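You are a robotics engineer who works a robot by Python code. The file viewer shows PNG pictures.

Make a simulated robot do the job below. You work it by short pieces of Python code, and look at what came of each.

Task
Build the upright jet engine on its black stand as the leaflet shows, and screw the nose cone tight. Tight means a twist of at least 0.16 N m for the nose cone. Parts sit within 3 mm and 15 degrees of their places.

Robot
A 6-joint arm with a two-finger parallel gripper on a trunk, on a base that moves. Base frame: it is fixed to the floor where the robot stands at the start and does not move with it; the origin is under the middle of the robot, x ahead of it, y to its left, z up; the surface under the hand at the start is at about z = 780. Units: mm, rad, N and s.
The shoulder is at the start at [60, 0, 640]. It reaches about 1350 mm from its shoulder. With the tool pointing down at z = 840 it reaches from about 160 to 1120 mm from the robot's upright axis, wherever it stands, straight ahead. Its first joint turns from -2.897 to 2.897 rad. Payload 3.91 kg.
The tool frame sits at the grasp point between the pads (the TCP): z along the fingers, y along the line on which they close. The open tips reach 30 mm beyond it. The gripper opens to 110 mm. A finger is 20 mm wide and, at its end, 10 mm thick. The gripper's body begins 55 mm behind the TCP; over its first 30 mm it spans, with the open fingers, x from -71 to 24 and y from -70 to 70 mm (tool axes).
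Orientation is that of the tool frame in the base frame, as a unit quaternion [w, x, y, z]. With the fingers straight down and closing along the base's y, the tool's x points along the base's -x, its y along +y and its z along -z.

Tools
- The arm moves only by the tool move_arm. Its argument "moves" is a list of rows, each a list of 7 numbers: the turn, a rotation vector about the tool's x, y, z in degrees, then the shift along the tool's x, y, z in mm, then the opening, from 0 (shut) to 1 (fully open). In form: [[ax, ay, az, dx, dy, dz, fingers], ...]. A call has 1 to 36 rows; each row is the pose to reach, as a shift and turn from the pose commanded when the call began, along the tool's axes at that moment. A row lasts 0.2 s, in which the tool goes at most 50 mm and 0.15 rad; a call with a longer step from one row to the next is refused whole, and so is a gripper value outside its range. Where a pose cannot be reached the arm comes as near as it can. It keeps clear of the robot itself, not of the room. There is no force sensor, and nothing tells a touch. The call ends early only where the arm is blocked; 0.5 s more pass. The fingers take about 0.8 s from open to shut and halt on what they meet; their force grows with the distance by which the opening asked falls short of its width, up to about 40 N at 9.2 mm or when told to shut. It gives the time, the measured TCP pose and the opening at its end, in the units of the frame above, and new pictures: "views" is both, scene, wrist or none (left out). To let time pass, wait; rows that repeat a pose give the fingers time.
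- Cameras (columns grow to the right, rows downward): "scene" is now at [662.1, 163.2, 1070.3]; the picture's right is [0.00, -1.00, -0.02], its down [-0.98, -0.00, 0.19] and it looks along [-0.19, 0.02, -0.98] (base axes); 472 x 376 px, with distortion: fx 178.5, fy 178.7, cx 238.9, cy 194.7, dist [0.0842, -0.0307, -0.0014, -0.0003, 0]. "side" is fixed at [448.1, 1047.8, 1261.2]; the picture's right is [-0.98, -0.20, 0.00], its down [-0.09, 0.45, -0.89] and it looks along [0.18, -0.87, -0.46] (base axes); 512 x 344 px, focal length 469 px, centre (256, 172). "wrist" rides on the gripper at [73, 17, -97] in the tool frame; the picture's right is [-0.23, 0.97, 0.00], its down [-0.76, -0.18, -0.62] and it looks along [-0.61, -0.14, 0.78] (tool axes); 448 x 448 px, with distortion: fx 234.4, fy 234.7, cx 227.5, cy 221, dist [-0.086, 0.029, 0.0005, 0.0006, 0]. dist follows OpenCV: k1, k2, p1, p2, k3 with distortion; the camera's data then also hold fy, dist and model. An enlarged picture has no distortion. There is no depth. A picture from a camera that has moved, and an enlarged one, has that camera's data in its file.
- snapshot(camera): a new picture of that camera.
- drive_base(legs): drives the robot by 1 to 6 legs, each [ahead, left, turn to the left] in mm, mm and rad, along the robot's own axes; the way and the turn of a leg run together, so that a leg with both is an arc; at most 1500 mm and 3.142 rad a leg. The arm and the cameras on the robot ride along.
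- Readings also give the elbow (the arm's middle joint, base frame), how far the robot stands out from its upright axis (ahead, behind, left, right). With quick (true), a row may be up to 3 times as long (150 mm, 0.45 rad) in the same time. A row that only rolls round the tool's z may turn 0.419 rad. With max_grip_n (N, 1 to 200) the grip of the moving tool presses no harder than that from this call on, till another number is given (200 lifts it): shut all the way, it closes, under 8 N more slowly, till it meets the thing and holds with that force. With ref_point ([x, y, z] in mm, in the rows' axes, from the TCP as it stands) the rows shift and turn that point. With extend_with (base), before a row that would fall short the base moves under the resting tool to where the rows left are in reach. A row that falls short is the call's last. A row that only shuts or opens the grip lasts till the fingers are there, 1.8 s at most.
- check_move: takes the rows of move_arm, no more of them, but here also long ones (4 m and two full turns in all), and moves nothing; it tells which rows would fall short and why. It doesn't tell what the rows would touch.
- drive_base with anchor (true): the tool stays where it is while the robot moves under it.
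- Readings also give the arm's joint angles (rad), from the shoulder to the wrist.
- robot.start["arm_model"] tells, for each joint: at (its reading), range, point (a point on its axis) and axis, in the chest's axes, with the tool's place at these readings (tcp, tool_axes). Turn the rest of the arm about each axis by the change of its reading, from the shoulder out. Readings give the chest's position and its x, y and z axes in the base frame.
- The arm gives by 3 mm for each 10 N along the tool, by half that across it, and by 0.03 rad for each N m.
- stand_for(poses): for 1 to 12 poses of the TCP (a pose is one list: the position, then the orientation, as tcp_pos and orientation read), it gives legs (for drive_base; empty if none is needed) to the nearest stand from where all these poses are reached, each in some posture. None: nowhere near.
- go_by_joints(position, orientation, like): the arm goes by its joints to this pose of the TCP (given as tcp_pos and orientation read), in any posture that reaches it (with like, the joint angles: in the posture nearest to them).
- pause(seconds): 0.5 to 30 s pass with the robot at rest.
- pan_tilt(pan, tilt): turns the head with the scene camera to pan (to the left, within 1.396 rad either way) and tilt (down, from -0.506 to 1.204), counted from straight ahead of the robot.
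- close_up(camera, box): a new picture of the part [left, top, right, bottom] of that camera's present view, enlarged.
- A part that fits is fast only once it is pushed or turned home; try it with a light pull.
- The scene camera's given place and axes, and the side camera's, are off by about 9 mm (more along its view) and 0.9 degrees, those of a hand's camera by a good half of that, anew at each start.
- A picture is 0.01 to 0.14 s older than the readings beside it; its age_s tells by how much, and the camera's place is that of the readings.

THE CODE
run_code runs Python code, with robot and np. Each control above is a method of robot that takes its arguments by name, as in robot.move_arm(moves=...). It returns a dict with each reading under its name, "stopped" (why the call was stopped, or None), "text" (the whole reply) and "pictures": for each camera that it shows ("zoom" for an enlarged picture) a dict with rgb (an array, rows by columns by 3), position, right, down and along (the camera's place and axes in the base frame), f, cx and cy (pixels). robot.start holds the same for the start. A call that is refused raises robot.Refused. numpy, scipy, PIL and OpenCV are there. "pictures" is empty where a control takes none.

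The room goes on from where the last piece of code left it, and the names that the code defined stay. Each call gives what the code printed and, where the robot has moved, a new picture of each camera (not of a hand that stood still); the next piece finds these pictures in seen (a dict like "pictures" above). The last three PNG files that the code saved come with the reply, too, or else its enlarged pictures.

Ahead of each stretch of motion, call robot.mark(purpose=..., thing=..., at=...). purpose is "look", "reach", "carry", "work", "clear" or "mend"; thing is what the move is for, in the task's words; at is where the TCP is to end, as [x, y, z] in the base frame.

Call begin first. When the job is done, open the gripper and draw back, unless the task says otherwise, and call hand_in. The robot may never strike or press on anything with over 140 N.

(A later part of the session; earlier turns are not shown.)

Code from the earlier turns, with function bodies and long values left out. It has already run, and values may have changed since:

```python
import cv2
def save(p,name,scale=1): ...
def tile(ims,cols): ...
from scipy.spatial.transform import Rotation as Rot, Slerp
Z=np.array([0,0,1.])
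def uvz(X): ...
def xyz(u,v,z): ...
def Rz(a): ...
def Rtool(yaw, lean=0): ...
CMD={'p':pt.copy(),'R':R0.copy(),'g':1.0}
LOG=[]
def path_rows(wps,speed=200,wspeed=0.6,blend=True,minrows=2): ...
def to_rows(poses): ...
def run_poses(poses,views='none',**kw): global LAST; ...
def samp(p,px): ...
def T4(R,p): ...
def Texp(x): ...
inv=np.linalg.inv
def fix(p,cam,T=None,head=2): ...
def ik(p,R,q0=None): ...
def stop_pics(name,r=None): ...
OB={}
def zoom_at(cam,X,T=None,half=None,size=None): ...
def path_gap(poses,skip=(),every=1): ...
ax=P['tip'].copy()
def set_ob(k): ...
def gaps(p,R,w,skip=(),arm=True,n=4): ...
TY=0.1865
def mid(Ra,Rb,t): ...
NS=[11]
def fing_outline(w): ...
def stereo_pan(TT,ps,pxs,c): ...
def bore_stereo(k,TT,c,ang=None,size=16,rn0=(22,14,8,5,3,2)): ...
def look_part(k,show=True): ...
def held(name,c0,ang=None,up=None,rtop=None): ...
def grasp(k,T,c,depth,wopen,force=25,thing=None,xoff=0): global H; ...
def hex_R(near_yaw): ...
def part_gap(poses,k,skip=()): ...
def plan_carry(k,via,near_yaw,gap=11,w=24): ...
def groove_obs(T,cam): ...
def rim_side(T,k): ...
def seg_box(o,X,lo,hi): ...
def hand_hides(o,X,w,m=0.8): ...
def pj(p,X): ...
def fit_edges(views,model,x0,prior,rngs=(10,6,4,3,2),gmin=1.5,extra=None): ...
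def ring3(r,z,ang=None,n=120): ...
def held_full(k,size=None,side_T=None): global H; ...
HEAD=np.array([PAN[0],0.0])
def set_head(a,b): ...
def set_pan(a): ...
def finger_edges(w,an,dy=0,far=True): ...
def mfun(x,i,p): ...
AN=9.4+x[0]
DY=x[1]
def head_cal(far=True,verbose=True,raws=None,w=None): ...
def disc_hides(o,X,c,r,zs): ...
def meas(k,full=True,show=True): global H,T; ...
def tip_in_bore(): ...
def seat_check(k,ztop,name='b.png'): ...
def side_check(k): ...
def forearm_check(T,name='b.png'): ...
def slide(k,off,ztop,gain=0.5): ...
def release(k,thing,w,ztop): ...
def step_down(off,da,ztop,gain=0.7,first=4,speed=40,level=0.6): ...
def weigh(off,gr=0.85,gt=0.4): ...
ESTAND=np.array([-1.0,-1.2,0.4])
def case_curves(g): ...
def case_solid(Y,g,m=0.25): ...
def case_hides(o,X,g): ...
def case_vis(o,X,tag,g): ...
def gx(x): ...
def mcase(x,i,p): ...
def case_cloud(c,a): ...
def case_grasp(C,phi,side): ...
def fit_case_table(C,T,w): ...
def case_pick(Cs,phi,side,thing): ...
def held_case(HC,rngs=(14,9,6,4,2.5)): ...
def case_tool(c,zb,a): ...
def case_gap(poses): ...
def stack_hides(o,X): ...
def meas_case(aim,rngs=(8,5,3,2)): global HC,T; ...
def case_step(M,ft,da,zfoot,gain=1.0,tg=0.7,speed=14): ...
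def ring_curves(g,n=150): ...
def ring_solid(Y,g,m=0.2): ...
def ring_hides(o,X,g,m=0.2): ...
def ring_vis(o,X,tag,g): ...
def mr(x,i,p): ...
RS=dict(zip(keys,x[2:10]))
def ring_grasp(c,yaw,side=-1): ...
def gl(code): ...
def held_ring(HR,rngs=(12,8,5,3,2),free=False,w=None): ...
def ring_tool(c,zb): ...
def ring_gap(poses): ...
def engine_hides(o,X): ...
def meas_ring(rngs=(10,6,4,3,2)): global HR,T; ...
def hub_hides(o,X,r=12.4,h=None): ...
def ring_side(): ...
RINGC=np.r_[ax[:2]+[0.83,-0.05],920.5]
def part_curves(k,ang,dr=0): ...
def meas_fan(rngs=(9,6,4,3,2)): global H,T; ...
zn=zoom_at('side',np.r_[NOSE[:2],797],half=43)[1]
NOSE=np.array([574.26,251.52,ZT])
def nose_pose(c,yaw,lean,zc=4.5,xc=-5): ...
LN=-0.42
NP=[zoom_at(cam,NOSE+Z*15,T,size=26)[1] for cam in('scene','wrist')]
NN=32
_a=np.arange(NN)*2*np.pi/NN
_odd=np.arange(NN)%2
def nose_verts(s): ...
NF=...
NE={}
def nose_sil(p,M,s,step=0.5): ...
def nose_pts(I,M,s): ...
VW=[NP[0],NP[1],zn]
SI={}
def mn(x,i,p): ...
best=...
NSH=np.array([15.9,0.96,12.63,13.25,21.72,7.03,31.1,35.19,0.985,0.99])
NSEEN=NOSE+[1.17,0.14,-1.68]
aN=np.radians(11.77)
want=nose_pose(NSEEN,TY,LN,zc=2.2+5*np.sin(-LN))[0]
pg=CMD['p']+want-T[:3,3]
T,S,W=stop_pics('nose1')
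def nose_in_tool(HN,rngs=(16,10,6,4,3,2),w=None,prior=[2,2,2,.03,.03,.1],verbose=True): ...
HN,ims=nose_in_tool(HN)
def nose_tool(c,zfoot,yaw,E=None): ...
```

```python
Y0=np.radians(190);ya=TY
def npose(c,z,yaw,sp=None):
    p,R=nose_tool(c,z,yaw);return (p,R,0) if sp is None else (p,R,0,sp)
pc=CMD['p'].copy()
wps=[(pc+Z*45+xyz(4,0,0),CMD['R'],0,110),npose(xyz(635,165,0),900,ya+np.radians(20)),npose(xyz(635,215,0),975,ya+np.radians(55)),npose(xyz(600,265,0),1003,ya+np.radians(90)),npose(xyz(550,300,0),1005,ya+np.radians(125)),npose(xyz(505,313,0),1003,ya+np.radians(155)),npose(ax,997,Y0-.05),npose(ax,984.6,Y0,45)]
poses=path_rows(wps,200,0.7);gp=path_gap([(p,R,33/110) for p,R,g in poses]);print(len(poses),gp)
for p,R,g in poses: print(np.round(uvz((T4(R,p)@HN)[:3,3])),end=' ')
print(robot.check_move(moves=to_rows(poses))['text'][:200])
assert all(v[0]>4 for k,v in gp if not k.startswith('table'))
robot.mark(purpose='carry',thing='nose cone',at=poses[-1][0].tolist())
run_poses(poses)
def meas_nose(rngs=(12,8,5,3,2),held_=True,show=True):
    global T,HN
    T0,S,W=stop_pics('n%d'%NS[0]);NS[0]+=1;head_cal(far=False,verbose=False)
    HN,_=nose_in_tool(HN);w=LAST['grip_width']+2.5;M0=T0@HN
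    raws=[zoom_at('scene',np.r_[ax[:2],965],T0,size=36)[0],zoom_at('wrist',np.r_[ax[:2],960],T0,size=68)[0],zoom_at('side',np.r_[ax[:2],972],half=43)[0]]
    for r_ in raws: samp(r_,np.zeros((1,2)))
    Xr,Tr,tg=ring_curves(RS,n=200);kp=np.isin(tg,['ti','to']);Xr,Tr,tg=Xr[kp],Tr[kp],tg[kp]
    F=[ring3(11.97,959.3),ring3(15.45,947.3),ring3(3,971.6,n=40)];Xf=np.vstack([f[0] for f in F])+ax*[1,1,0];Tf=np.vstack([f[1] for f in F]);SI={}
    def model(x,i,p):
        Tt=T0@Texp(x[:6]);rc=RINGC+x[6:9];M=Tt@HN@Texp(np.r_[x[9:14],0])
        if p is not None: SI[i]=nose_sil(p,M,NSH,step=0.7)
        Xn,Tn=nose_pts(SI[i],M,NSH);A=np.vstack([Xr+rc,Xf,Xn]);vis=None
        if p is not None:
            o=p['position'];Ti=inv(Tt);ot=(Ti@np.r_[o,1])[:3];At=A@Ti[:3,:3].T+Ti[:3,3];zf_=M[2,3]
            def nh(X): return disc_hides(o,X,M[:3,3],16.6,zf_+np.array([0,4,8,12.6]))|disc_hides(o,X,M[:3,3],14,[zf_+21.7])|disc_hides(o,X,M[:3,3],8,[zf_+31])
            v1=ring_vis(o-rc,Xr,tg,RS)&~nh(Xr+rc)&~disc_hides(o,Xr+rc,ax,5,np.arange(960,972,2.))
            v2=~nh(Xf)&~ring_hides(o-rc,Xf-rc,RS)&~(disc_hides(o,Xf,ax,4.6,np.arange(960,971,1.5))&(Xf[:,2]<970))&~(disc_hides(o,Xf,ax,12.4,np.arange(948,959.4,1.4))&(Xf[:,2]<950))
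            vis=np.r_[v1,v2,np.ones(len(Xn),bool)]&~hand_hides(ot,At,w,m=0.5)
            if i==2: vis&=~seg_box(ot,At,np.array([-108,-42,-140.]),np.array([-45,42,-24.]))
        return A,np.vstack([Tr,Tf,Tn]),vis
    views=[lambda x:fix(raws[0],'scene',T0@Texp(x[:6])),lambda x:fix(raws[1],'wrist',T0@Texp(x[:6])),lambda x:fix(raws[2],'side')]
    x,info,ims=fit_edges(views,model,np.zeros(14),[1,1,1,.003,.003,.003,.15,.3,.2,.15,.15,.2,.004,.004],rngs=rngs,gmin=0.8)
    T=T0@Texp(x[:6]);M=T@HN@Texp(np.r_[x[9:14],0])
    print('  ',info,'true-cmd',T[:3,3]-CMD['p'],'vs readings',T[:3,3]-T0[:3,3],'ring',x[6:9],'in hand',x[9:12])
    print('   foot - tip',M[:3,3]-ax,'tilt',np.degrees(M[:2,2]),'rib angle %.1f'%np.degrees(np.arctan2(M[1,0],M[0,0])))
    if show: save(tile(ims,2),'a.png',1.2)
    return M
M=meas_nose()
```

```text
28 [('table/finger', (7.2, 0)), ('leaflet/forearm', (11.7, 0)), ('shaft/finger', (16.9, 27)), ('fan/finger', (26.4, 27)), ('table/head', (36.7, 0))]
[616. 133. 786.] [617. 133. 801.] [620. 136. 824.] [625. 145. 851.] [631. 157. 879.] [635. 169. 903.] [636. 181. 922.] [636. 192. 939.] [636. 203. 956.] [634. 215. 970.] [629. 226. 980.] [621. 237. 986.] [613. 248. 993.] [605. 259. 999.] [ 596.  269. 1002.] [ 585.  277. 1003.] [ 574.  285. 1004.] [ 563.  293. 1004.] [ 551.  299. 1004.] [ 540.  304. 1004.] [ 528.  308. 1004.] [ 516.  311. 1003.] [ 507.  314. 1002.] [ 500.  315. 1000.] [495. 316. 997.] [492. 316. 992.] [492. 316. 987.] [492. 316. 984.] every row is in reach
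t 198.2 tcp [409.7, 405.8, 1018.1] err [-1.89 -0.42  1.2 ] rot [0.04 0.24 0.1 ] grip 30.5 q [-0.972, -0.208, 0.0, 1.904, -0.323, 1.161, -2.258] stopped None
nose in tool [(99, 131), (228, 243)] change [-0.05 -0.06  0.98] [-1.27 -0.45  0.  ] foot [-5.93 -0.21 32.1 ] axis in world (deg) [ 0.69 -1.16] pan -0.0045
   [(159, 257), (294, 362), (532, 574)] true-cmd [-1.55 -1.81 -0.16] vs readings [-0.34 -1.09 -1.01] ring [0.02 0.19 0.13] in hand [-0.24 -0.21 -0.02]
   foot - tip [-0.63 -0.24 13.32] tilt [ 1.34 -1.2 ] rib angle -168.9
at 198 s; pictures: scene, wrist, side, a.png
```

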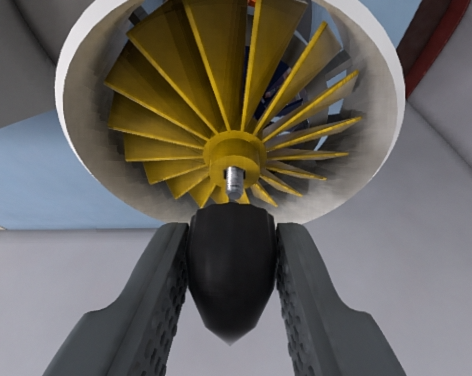

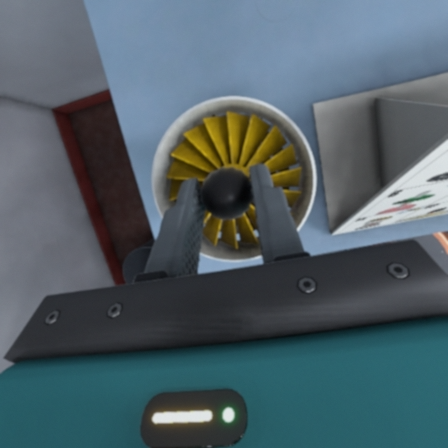

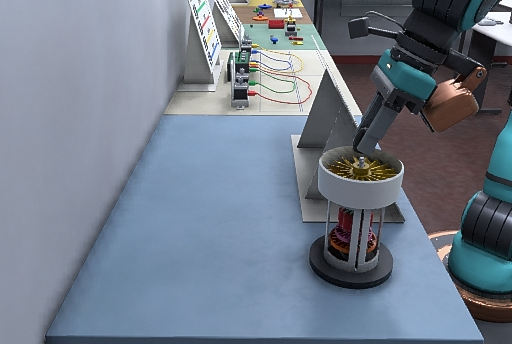

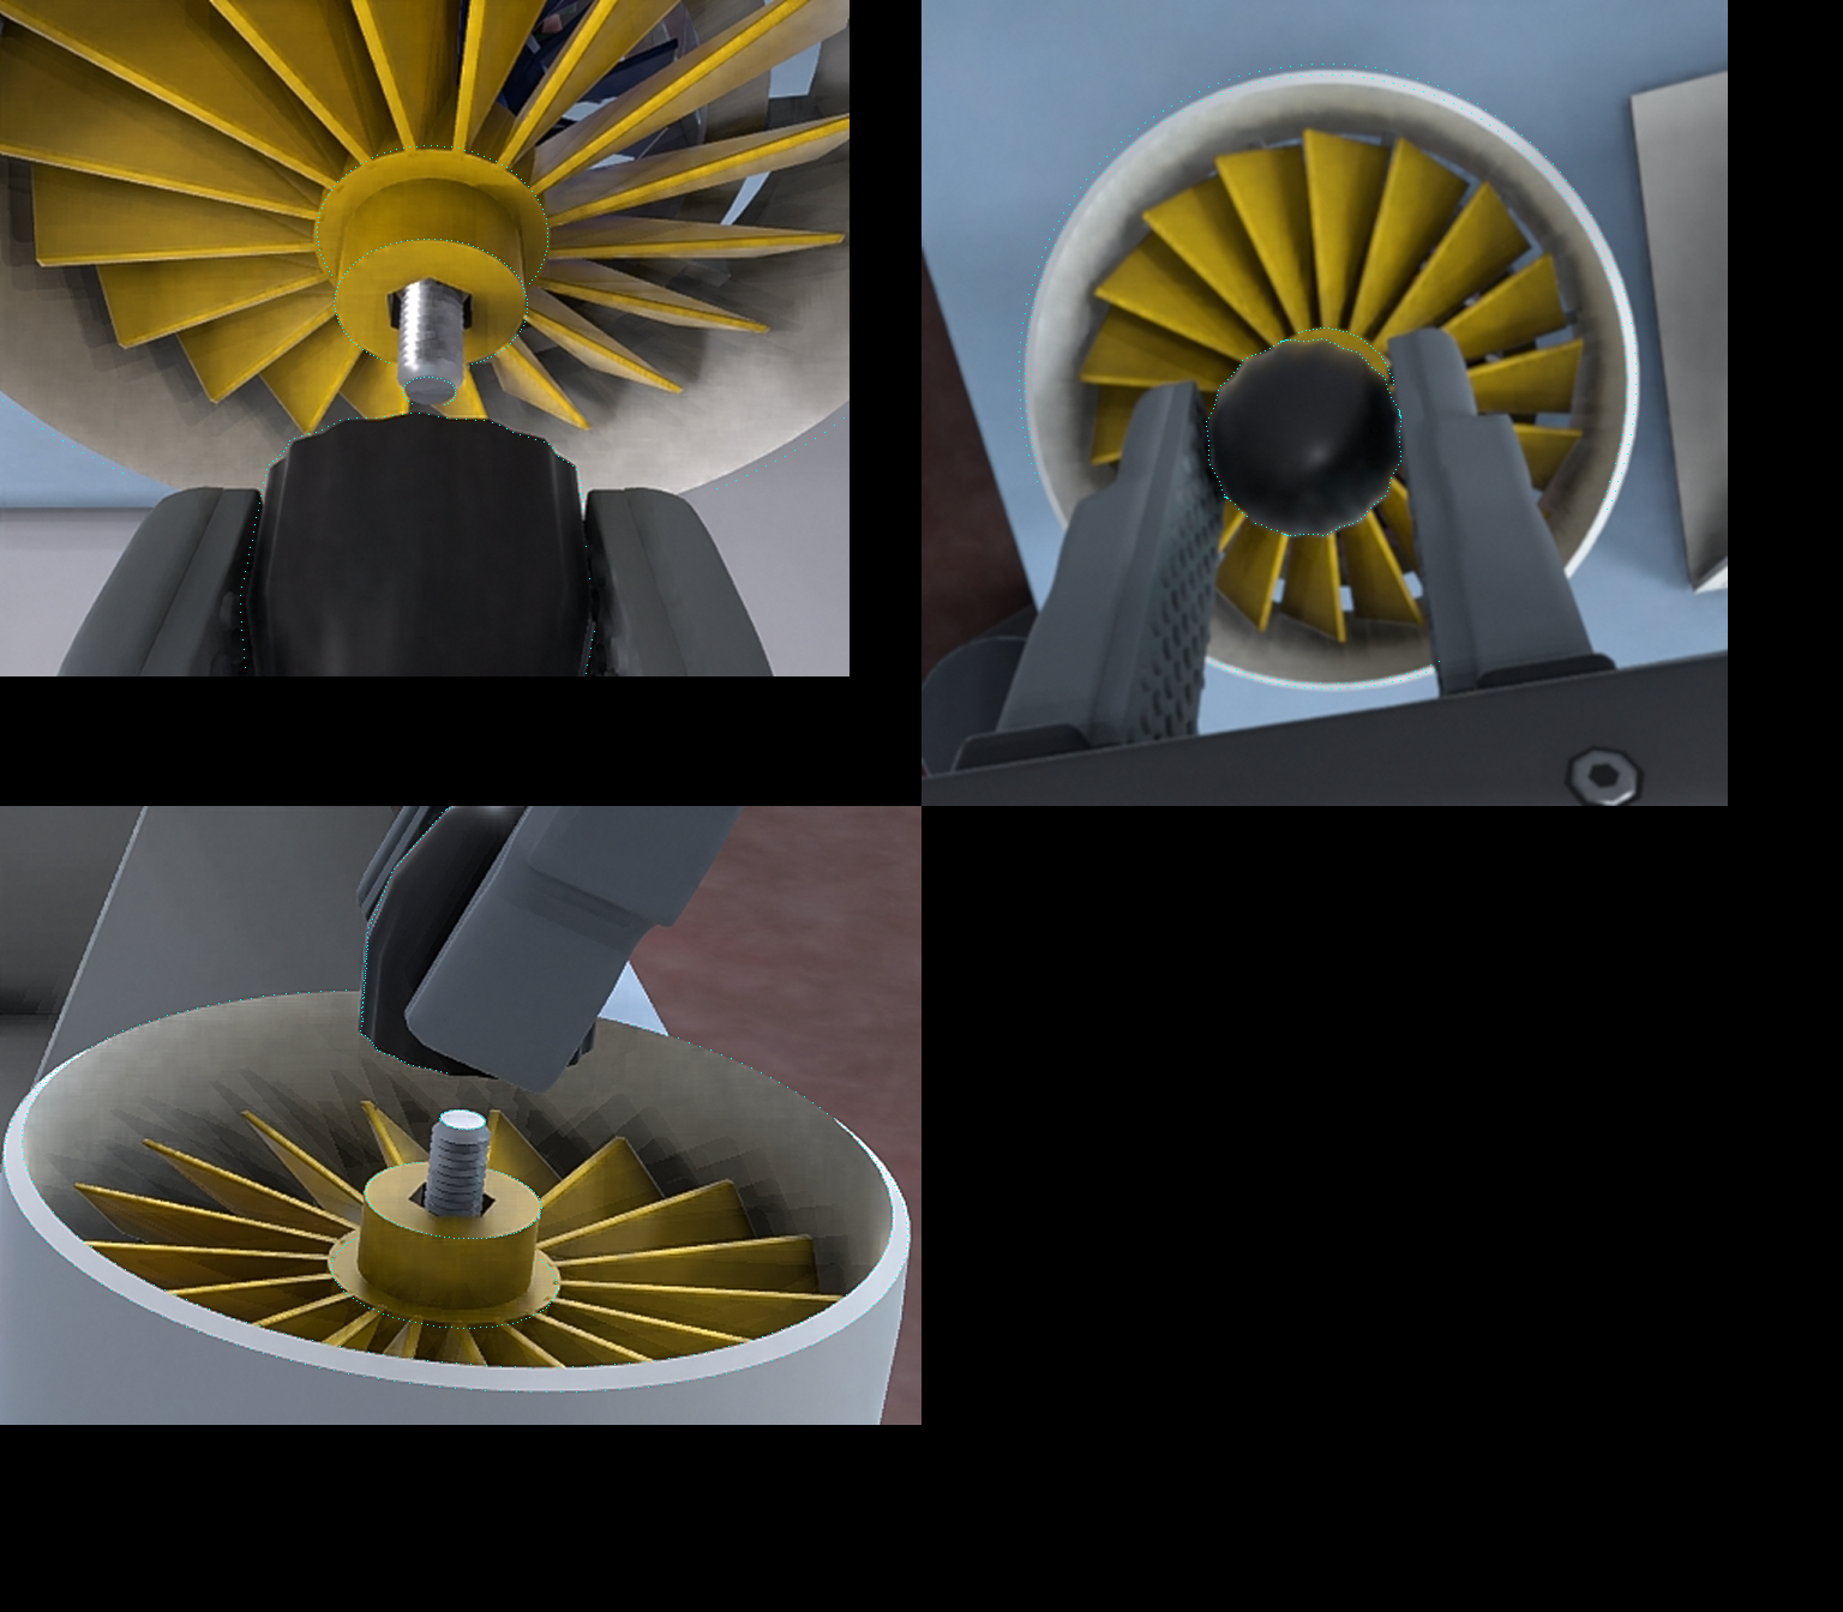

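```python
print(HEAD);ims=head_cal(far=True);save(tile(ims,2),'b.png')
def behind_hand(o,X,w):
    d=X-o;d/=np.linalg.norm(d,axis=1,keepdims=True);return hand_hides(o,X+d*40,w,m=1.2)
def nose_in_tool(HN,rngs=(16,10,6,4,3,2),w=None,prior=[2,2,2,.03,.03,.1],verbose=True,pp=.001):
    w=LAST['grip_width']+1 if w is None else w
    raws=[zoom_at(cam,(HN@[0,0,16,1])[:3],None,size=27)[0] for cam in('scene','wrist')]
    for r_ in raws: samp(r_,np.zeros((1,2)))
    h0=HEAD.copy();SI={}
    def v0(x): set_head(h0[0]+x[6],h0[1]);return fix(raws[0],'scene',None)
    def m(x,i,p):
        M=HN@Texp(x[:6])
        if p is not None: SI[i]=nose_sil(p,M,NSH,step=0.35)
        X,Tn=nose_pts(SI[i],M,NSH);return X,Tn,None if p is None else ~behind_hand(p['position'],X,w)
    x,info,ims=fit_edges([v0,lambda x:fix(raws[1],'wrist',None)],m,np.zeros(7),list(prior)+[pp],rngs=rngs,gmin=1)
    set_head(h0[0]+x[6],h0[1]);M=HN@Texp(x[:6])
    if verbose: print('nose in tool',info,'change',x[:3],np.degrees(x[3:6]),'foot',M[:3,3],'axis in world (deg)',np.degrees((CMD['R']@M[:3,2])[:2]),'pan %.4f'%HEAD[0])
    return M,ims
HN,ims=nose_in_tool(HN);HN,ims=nose_in_tool(HN,rngs=(4,3,2));save(tile(ims,2),'a.png',1.2)
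```

```text
[-0.  0.]
head pan -0.0026 tilt -0.0049 dy 0.69 [(20, 32), (25, 26)]
nose in tool [(70, 108), (240, 290)] change [-0.05 -0.15 -0.81] [-0.04  0.62 -0.16] foot [-6.22 -0.38 32.86] axis in world (deg) [ 0.09 -1.32] pan -0.0036
nose in tool [(70, 110), (242, 289)] change [-0.03 -0.07  0.08] [-0.44  0.16 -0.09] foot [-6.17 -0.45 32.79] axis in world (deg) [ 0.02 -1.79] pan -0.0044
at 198 s; pictures: b.png, a.png
```

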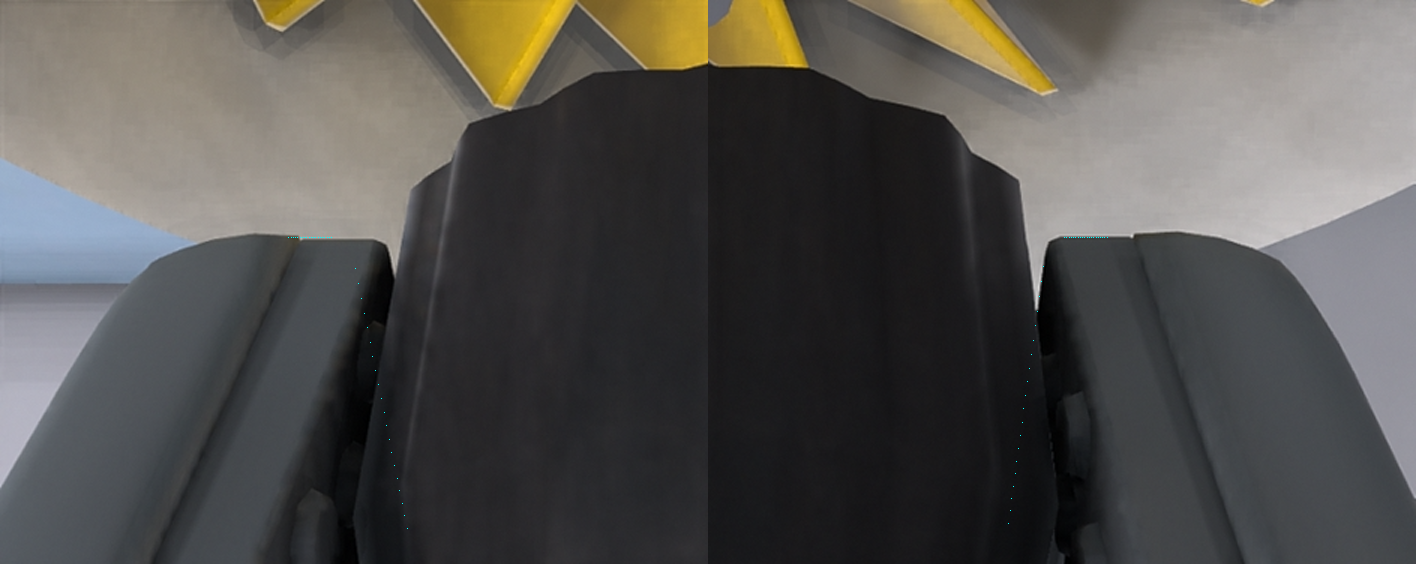

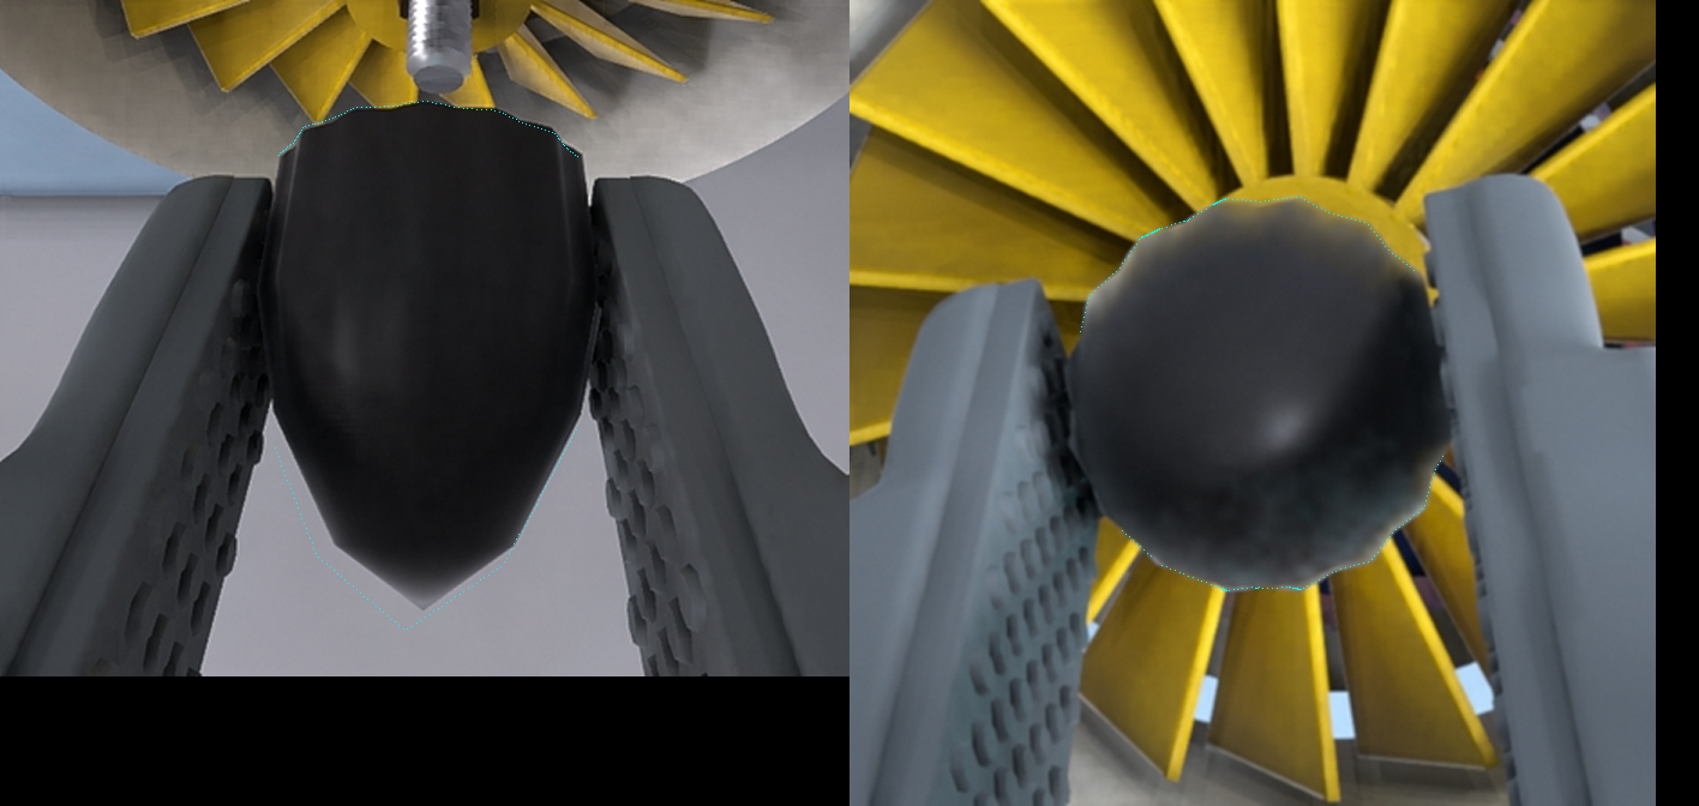

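```python
print(LAST['head pan, tilt'],[l[1]['head pan, tilt'] for l in LOG[-8:]])
Rl=Rtool(0,LN);HN0=T4(Rl.T@Rz(aN-TY),[-6.37,-0.15,32.98])
def nose_in_tool(HN,rngs=(16,10,6,4,3,2),w=None,prior=[2,.3,2,.003,.03,.1],verbose=True,pp=(.02,.01)):
    w=LAST['grip_width']+1 if w is None else w
    raws=[zoom_at(cam,(HN@[0,0,16,1])[:3],None,size=27)[0] for cam in('scene','wrist')]
    for r_ in raws: samp(r_,np.zeros((1,2)))
    h0=HEAD.copy();SI={};Xe,Te=finger_edges(LAST['grip_width'],AN,DY,False)
    def v0(x): set_head(*(h0+x[6:8]));return fix(raws[0],'scene',None)
    def m(x,i,p):
        M=HN@Texp(x[:6])
        if p is not None: SI[i]=nose_sil(p,M,NSH,step=0.35)
        X,Tn=nose_pts(SI[i],M,NSH);return np.vstack([X,Xe]),np.vstack([Tn,Te]),None if p is None else np.r_[~behind_hand(p['position'],X,w),np.full(len(Xe),i==0)]
    x,info,ims=fit_edges([v0,lambda x:fix(raws[1],'wrist',None)],m,np.zeros(8),list(prior)+list(pp),rngs=rngs,gmin=1)
    set_head(*(h0+x[6:8]));M=HN@Texp(x[:6])
    if verbose: print('nose in tool',info,'change',x[:3],np.degrees(x[3:6]),'foot',M[:3,3],'axis in world (deg)',np.degrees((CMD['R']@M[:3,2])[:2]),'head %.4f %.4f'%tuple(HEAD))
    return M,ims
for p_ in (-0.02,-0.01,0.01):
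    set_head(p_,-0.004);HN,ims=nose_in_tool(HN0,rngs=(20,14,10,6,4,3,2))
    if p_==-0.02: save(tile(ims,2),'a.png',1.2)
```

```text
[0.009, 0.527] [[0.009, 0.527], [0.009, 0.527], [0.009, 0.527], [0.009, 0.527], [0.009, 0.527], [0.009, 0.527], [0.009, 0.527], [0.009, 0.527]]
nose in tool [(172, 193), (164, 213)] change [-0.02 -0.25 -0.86] [ 0.14  0.05 -0.66] foot [-6.71 -0.4  33.78] axis in world (deg) [-0.11  0.11] head -0.0047 -0.0047
nose in tool [(174, 195), (205, 240)] change [-0.01 -0.22 -0.86] [ 0.11 -0.14 -0.52] foot [-6.72 -0.37 33.77] axis in world (deg) [0.09 0.12] head -0.0049 -0.0049
nose in tool [(164, 185), (207, 240)] change [-0.03 -0.22 -0.86] [ 0.12 -0.02 -0.27] foot [-6.69 -0.37 33.77] axis in world (deg) [-0.04  0.11] head -0.0049 -0.0046
at 198 s; pictures: a.png
```

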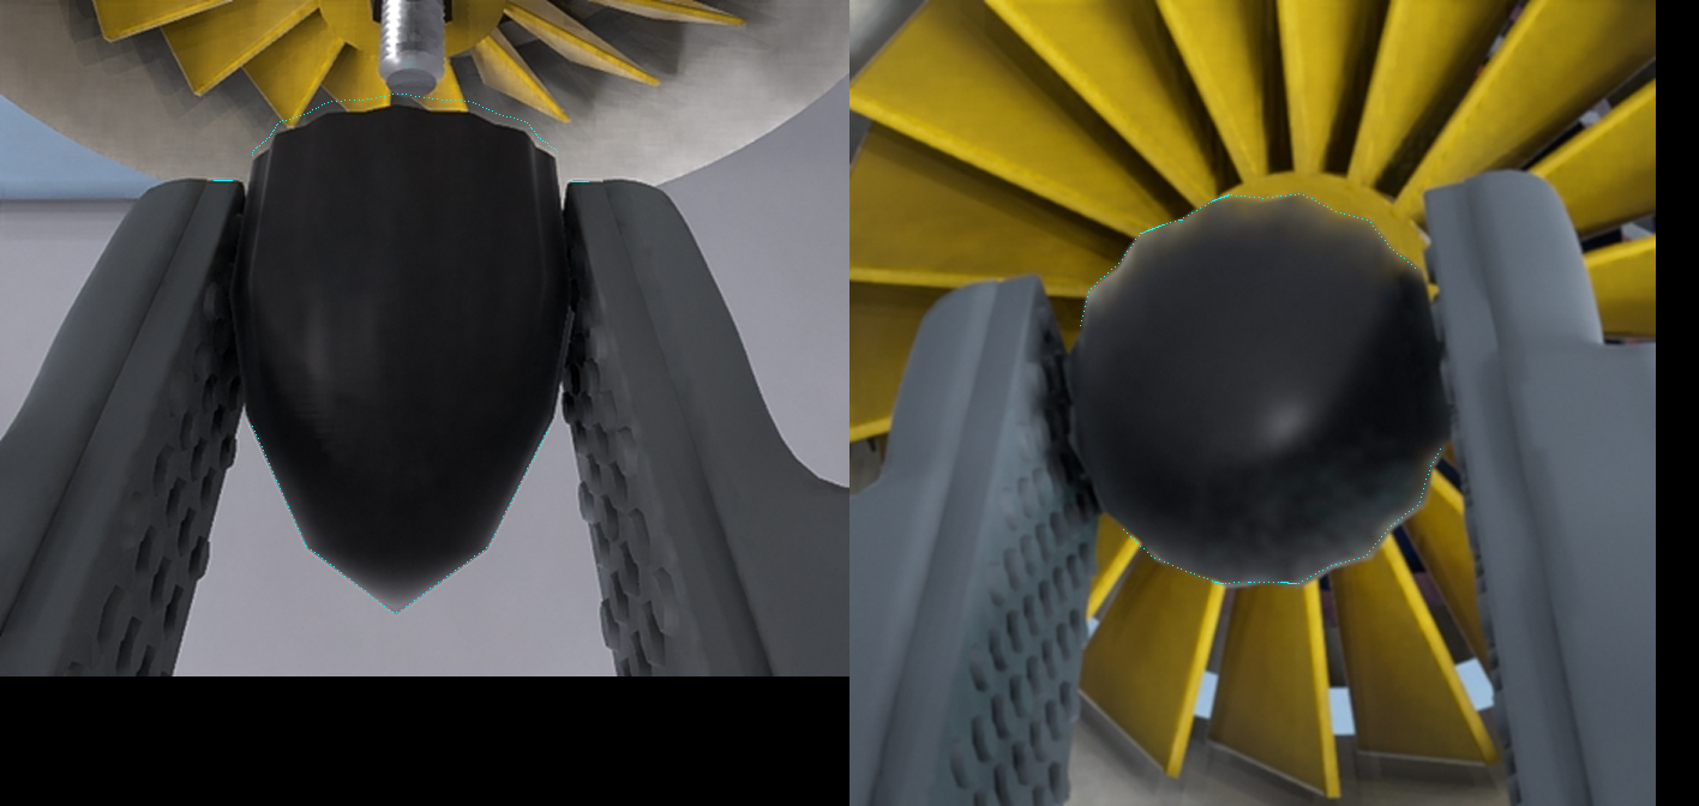

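```python
raws=[zoom_at(cam,(HN@[0,0,16,1])[:3],None,size=27)[0] for cam in('scene','wrist')]
for r_ in raws: samp(r_,np.zeros((1,2)))
h0=HEAD.copy();SI={};Xe,Te=finger_edges(LAST['grip_width'],AN,DY,False);w=31.5
S0=NSH.copy();S0[[2,4,6,7]]-=1.1;HN1=HN@Texp(np.r_[0,0,1.1,0,0,0])
def v0(x): set_head(*(h0+x[6:8]));return fix(raws[0],'scene',None)
def m(x,i,p):
    M=HN1@Texp(x[:6]);s=S0+x[8:]
    if p is not None: SI[i]=nose_sil(p,M,s,step=0.3)
    X,Tn=nose_pts(SI[i],M,s);return np.vstack([X,Xe]),np.vstack([Tn,Te]),None if p is None else np.r_[~behind_hand(p['position'],X,w),np.full(len(Xe),i==0)]
x,info,ims=fit_edges([v0,lambda x:fix(raws[1],'wrist',None)],m,np.zeros(18),[1,.3,1,.003,.01,.1,.01,.005]+[.1,.005,.3,.3,.4,.3,.4,.5,.01,.005],rngs=(8,5,3,2),gmin=1)
set_head(*(h0+x[6:8]));NSH=S0+x[8:];HN=HN1@Texp(x[:6]);print(info,NSH,HN[:3,3],np.degrees(x[3:6]),HEAD*1000,np.degrees((CMD['R']@HN[:3,2])[:2]))
save(tile(ims,2),'b.png',1.2)
def meas_nose(rngs=(12,8,5,3,2),show=True,rigid=True):
    global T,HN
    T0,S,W=stop_pics('n%d'%NS[0]);NS[0]+=1
    HN,_=nose_in_tool(HN,pp=(.01,.005));w=LAST['grip_width']+1.5
    raws=[zoom_at('scene',np.r_[ax[:2],965],T0,size=36)[0],zoom_at('wrist',np.r_[ax[:2],960],T0,size=68)[0],zoom_at('side',np.r_[ax[:2],975],half=43)[0]]
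    for r_ in raws: samp(r_,np.zeros((1,2)))
    Xr,Tr,tg=ring_curves(RS,n=200);kp=np.isin(tg,['ti','to']);Xr,Tr,tg=Xr[kp],Tr[kp],tg[kp]
    F=[ring3(11.97,959.3),ring3(15.45,947.3),ring3(3,971.6,n=40)];Xf=np.vstack([f[0] for f in F])+ax*[1,1,0];Tf=np.vstack([f[1] for f in F]);SI={}
    def model(x,i,p):
        Tt=T0@Texp(x[:6]);rc=RINGC+x[6:9];M=Tt@HN@Texp(np.r_[x[9:14],0])
        if p is not None: SI[i]=nose_sil(p,M,NSH,step=0.7)
        Xn,Tn=nose_pts(SI[i],M,NSH);A=np.vstack([Xr+rc,Xf,Xn]);vis=None
        if p is not None:
            o=p['position'];Ti=inv(Tt);ot=(Ti@np.r_[o,1])[:3];At=A@Ti[:3,:3].T+Ti[:3,3];zf_=M[2,3]
            def nh(X): return disc_hides(o,X,M[:3,3],16.6,zf_+np.array([0,4,8,12.]))|disc_hides(o,X,M[:3,3],14,[zf_+21])|disc_hides(o,X,M[:3,3],8,[zf_+30])
            v1=ring_vis(o-rc,Xr,tg,RS)&~nh(Xr+rc)&~disc_hides(o,Xr+rc,ax,5,np.arange(960,972,2.))&((i==2)|(tg=='to'))
            v2=~nh(Xf)&~ring_hides(o-rc,Xf-rc,RS)&~(disc_hides(o,Xf,ax,4.6,np.arange(960,971,1.5))&(Xf[:,2]<970))&~(disc_hides(o,Xf,ax,12.4,np.arange(948,959.4,1.4))&(Xf[:,2]<950))&~((Xf[:,2]>970)&(zf_<973))
            vis=np.r_[v1,v2,~behind_hand(ot,At[-len(Xn):],w)]&~hand_hides(ot,At,w,m=0.5)
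            if i==2: vis&=~seg_box(ot,At,np.array([-108,-42,-140.]),np.array([-45,42,-24.]))
        return A,np.vstack([Tr,Tf,Tn]),vis
    views=[lambda x:fix(raws[0],'scene',T0@Texp(x[:6])),lambda x:fix(raws[1],'wrist',T0@Texp(x[:6])),lambda x:fix(raws[2],'side')]
    x,info,ims=fit_edges(views,model,np.zeros(14),[1,1,1,.003,.003,.003,.15,.3,.2,.15,.15,.2,.004,.004],rngs=rngs,gmin=0.8)
    T=T0@Texp(x[:6]);M=T@HN@Texp(np.r_[x[9:14],0])
    print('  ',info,'true-cmd',T[:3,3]-CMD['p'],'vs readings',T[:3,3]-T0[:3,3],'ring',x[6:9],'in hand',x[9:12])
    print('   foot - tip',M[:3,3]-ax,'tilt',np.degrees(M[:2,2]),'rib angle %.1f'%np.degrees(np.arctan2(M[1,0],M[0,0])))
    if show: save(tile(ims,2),'a.png',1.2)
    return M
M=meas_nose()
```

```text
[(256, 271), (271, 287)] [16.07  0.95 11.78 13.11 20.6   6.87 29.86 33.8   0.99  0.99] [-6.25 -0.25 32.52] [0.02 0.18 0.19] [-5.81 -4.83] [-0.22  0.1 ]
nose in tool [(231, 239), (252, 271)] change [-0.01  0.    0.01] [-0.    0.09  0.1 ] foot [-6.23 -0.24 32.52] axis in world (deg) [-0.3   0.08] head -0.0059 -0.0049
   [(171, 244), (273, 294), (494, 539)] true-cmd [-1.49 -1.32  0.61] vs readings [-0.28 -0.6  -0.24] ring [-0.05 -0.1  -0.02] in hand [-0.09 -0.08 -0.09]
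   foot - tip [-0.54  0.11 13.58] tilt [-0.18 -0.05] rib angle -168.8
at 198 s; pictures: b.png, a.png
```

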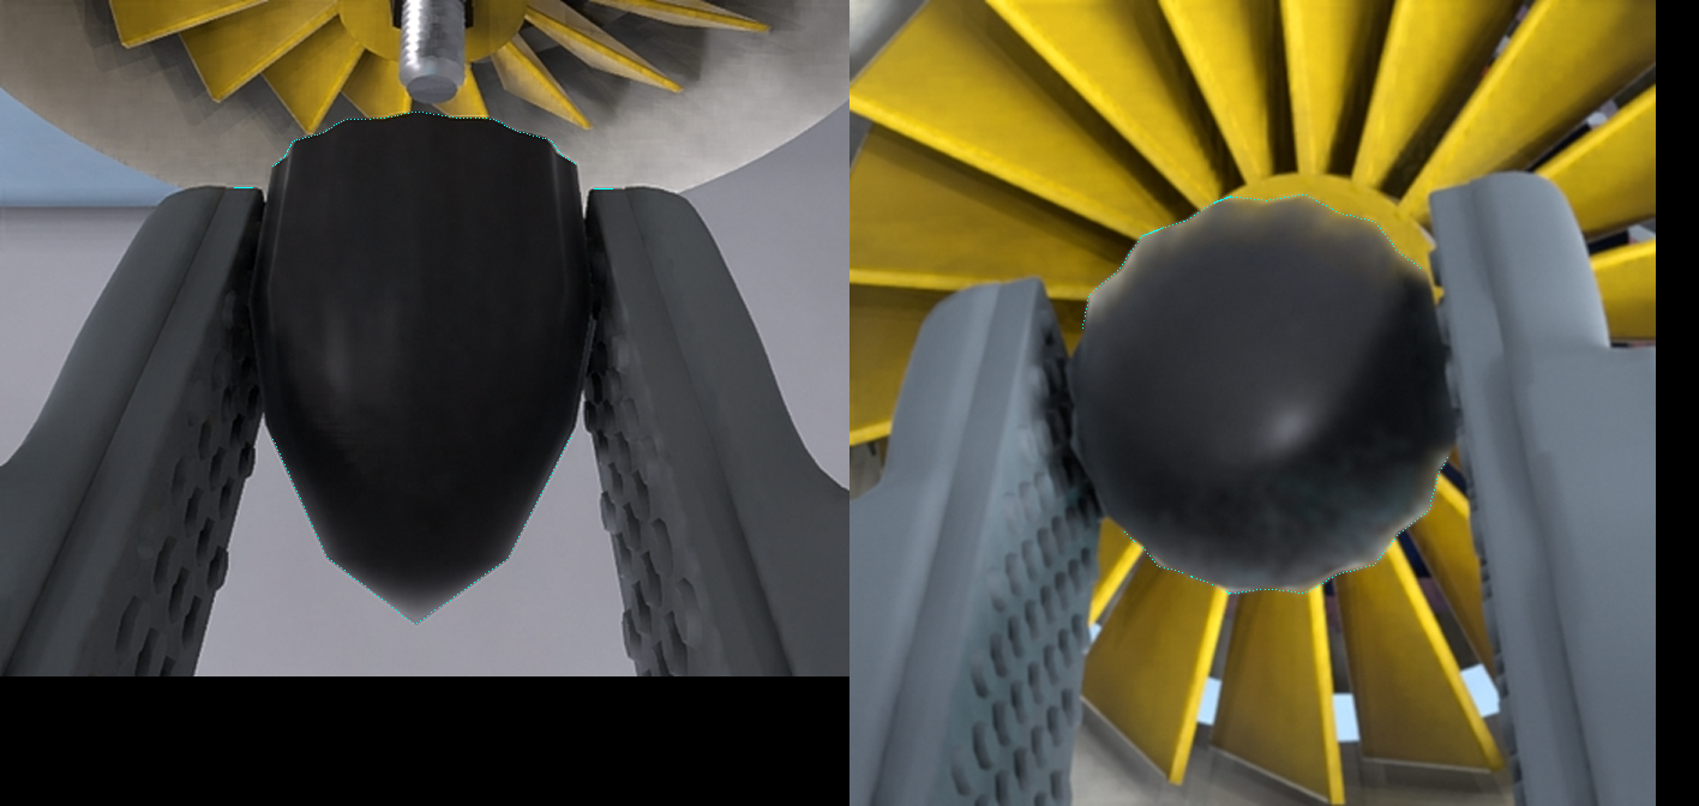

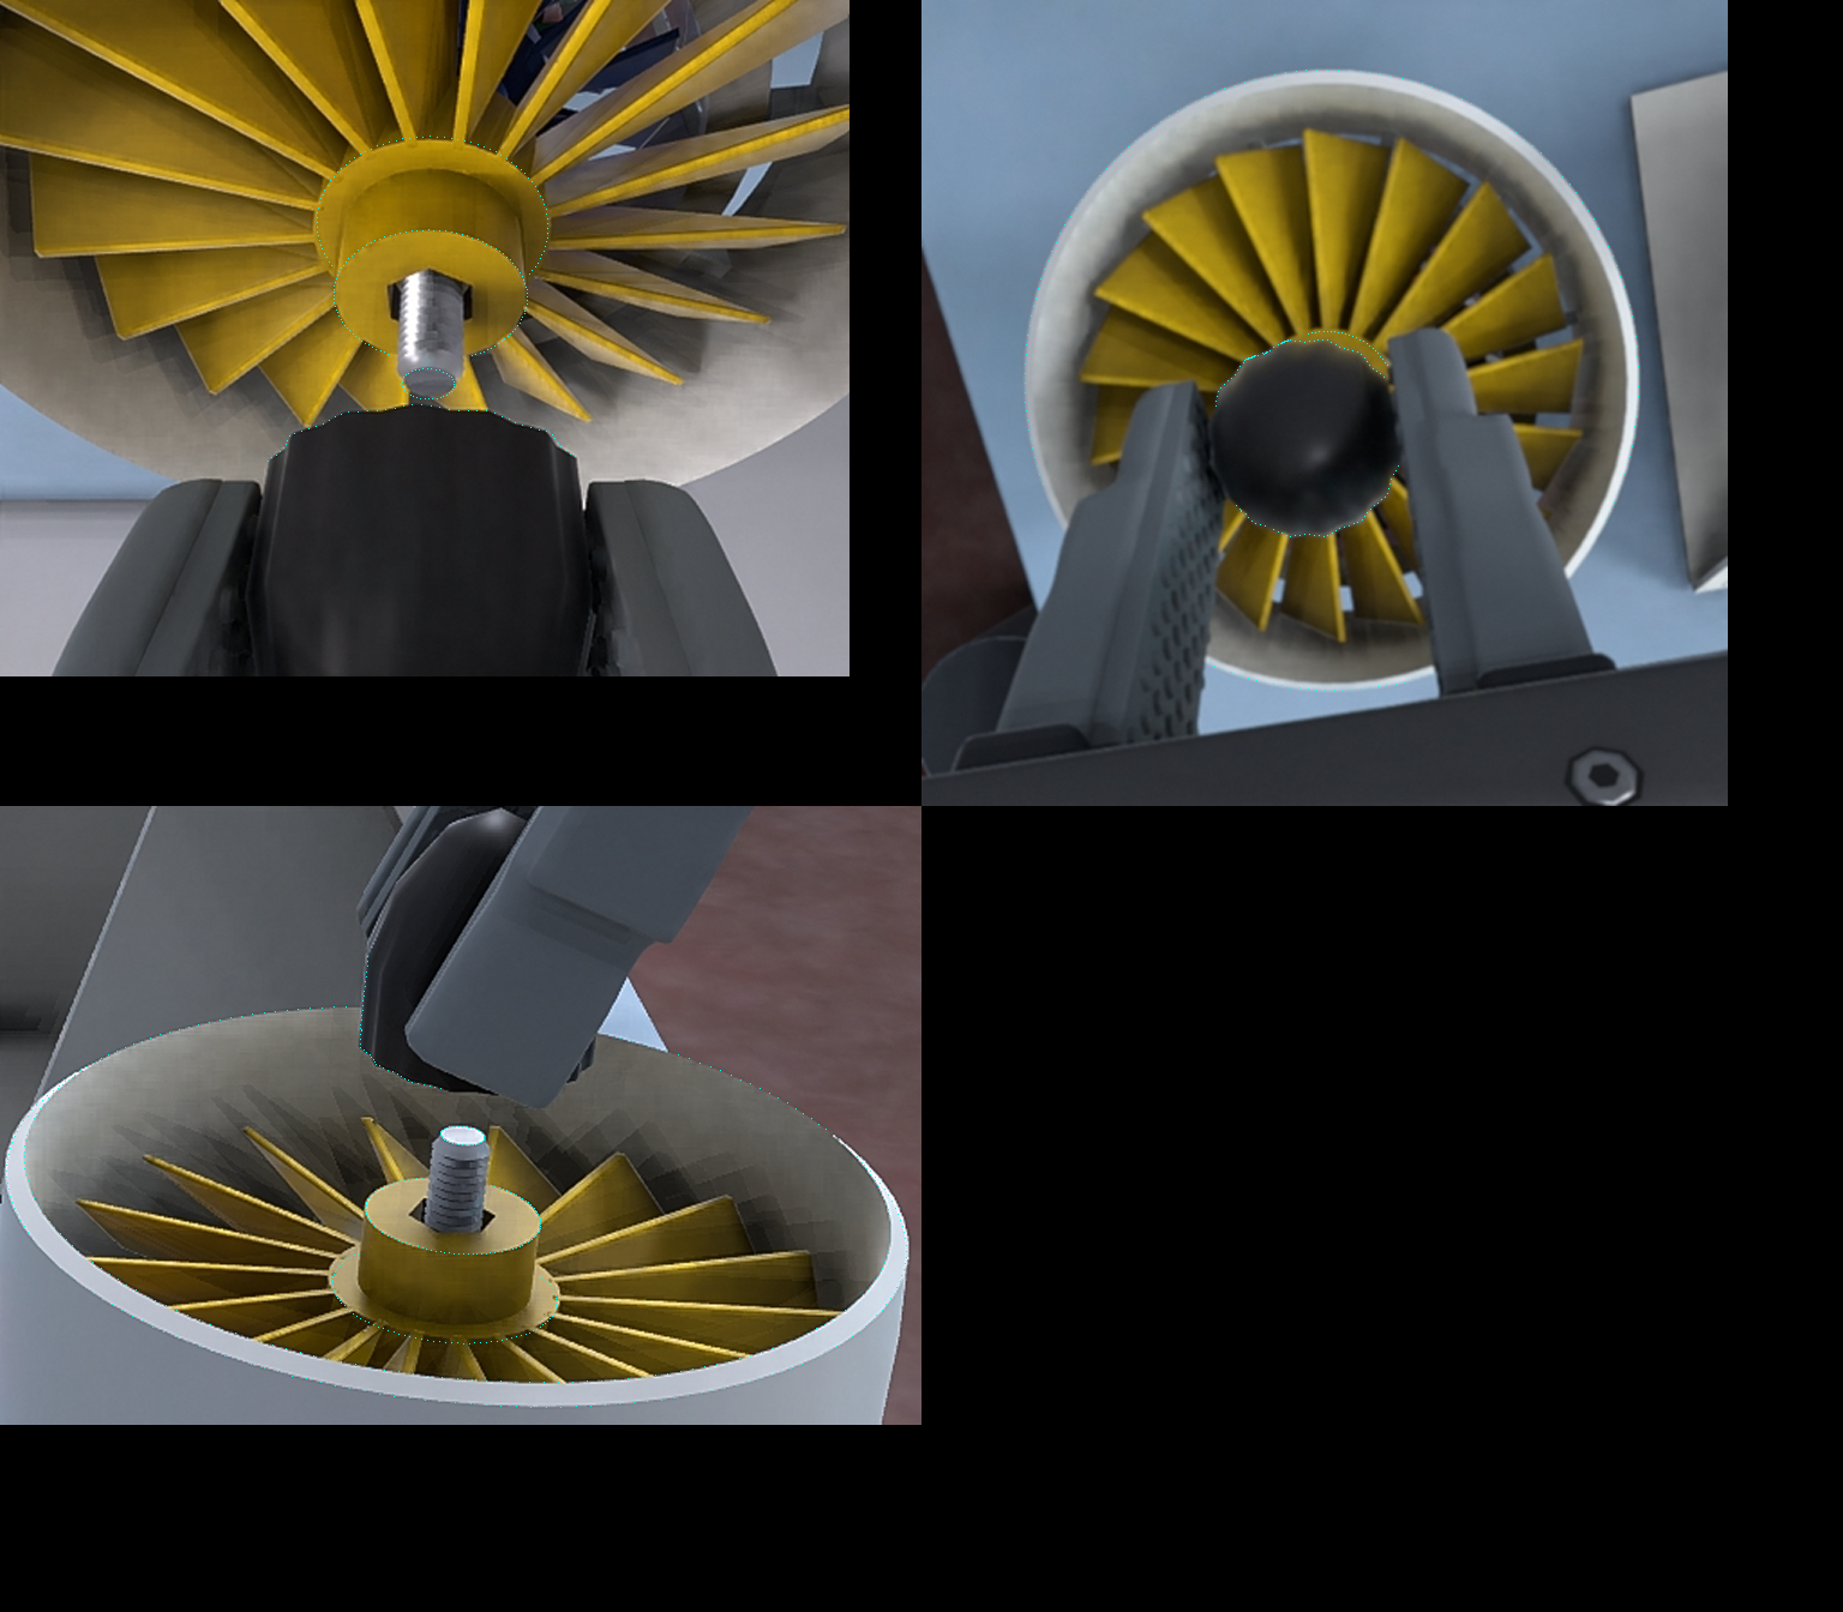

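```python
off=M[:3,3]-ax;p=CMD['p']-weigh(off*[1,1,0],.8,.3)-Z*(off[2]-1.0);print(p-CMD['p'])
robot.mark(purpose='carry',thing='nose cone',at=p.tolist())
run_poses(path_rows([(p+Z*6,CMD['R'],0),(p,CMD['R'],0)],25))
M=meas_nose()
```

```text
[  0.25   0.07 -12.58]
t 199.5 tcp [411.4, 407.0, 1004.5] err [-0.44  0.71  0.18] rot [-0.05  0.24 -0.03] grip 30.5 q [-0.97, -0.204, 0.0, 1.925, -0.325, 1.138, -2.25] stopped None
nose in tool [(222, 236), (256, 262)] change [-0.01  0.02  0.01] [ 0.03 -0.03  0.19] foot [-6.22 -0.23 32.51] axis in world (deg) [-0.28  0.11] head -0.0060 -0.0048
   [(142, 185), (251, 262), (417, 473)] true-cmd [-0.73 -0.33  0.43] vs readings [-0.26 -0.17  0.26] ring [-0.05 -0.27 -0.11] in hand [-0.02 -0.06 -0.07]
   foot - tip [0.42 1.05 0.85] tilt [-0.13  0.06] rib angle -168.6
at 200 s; pictures: scene, wrist, side, a.png
```

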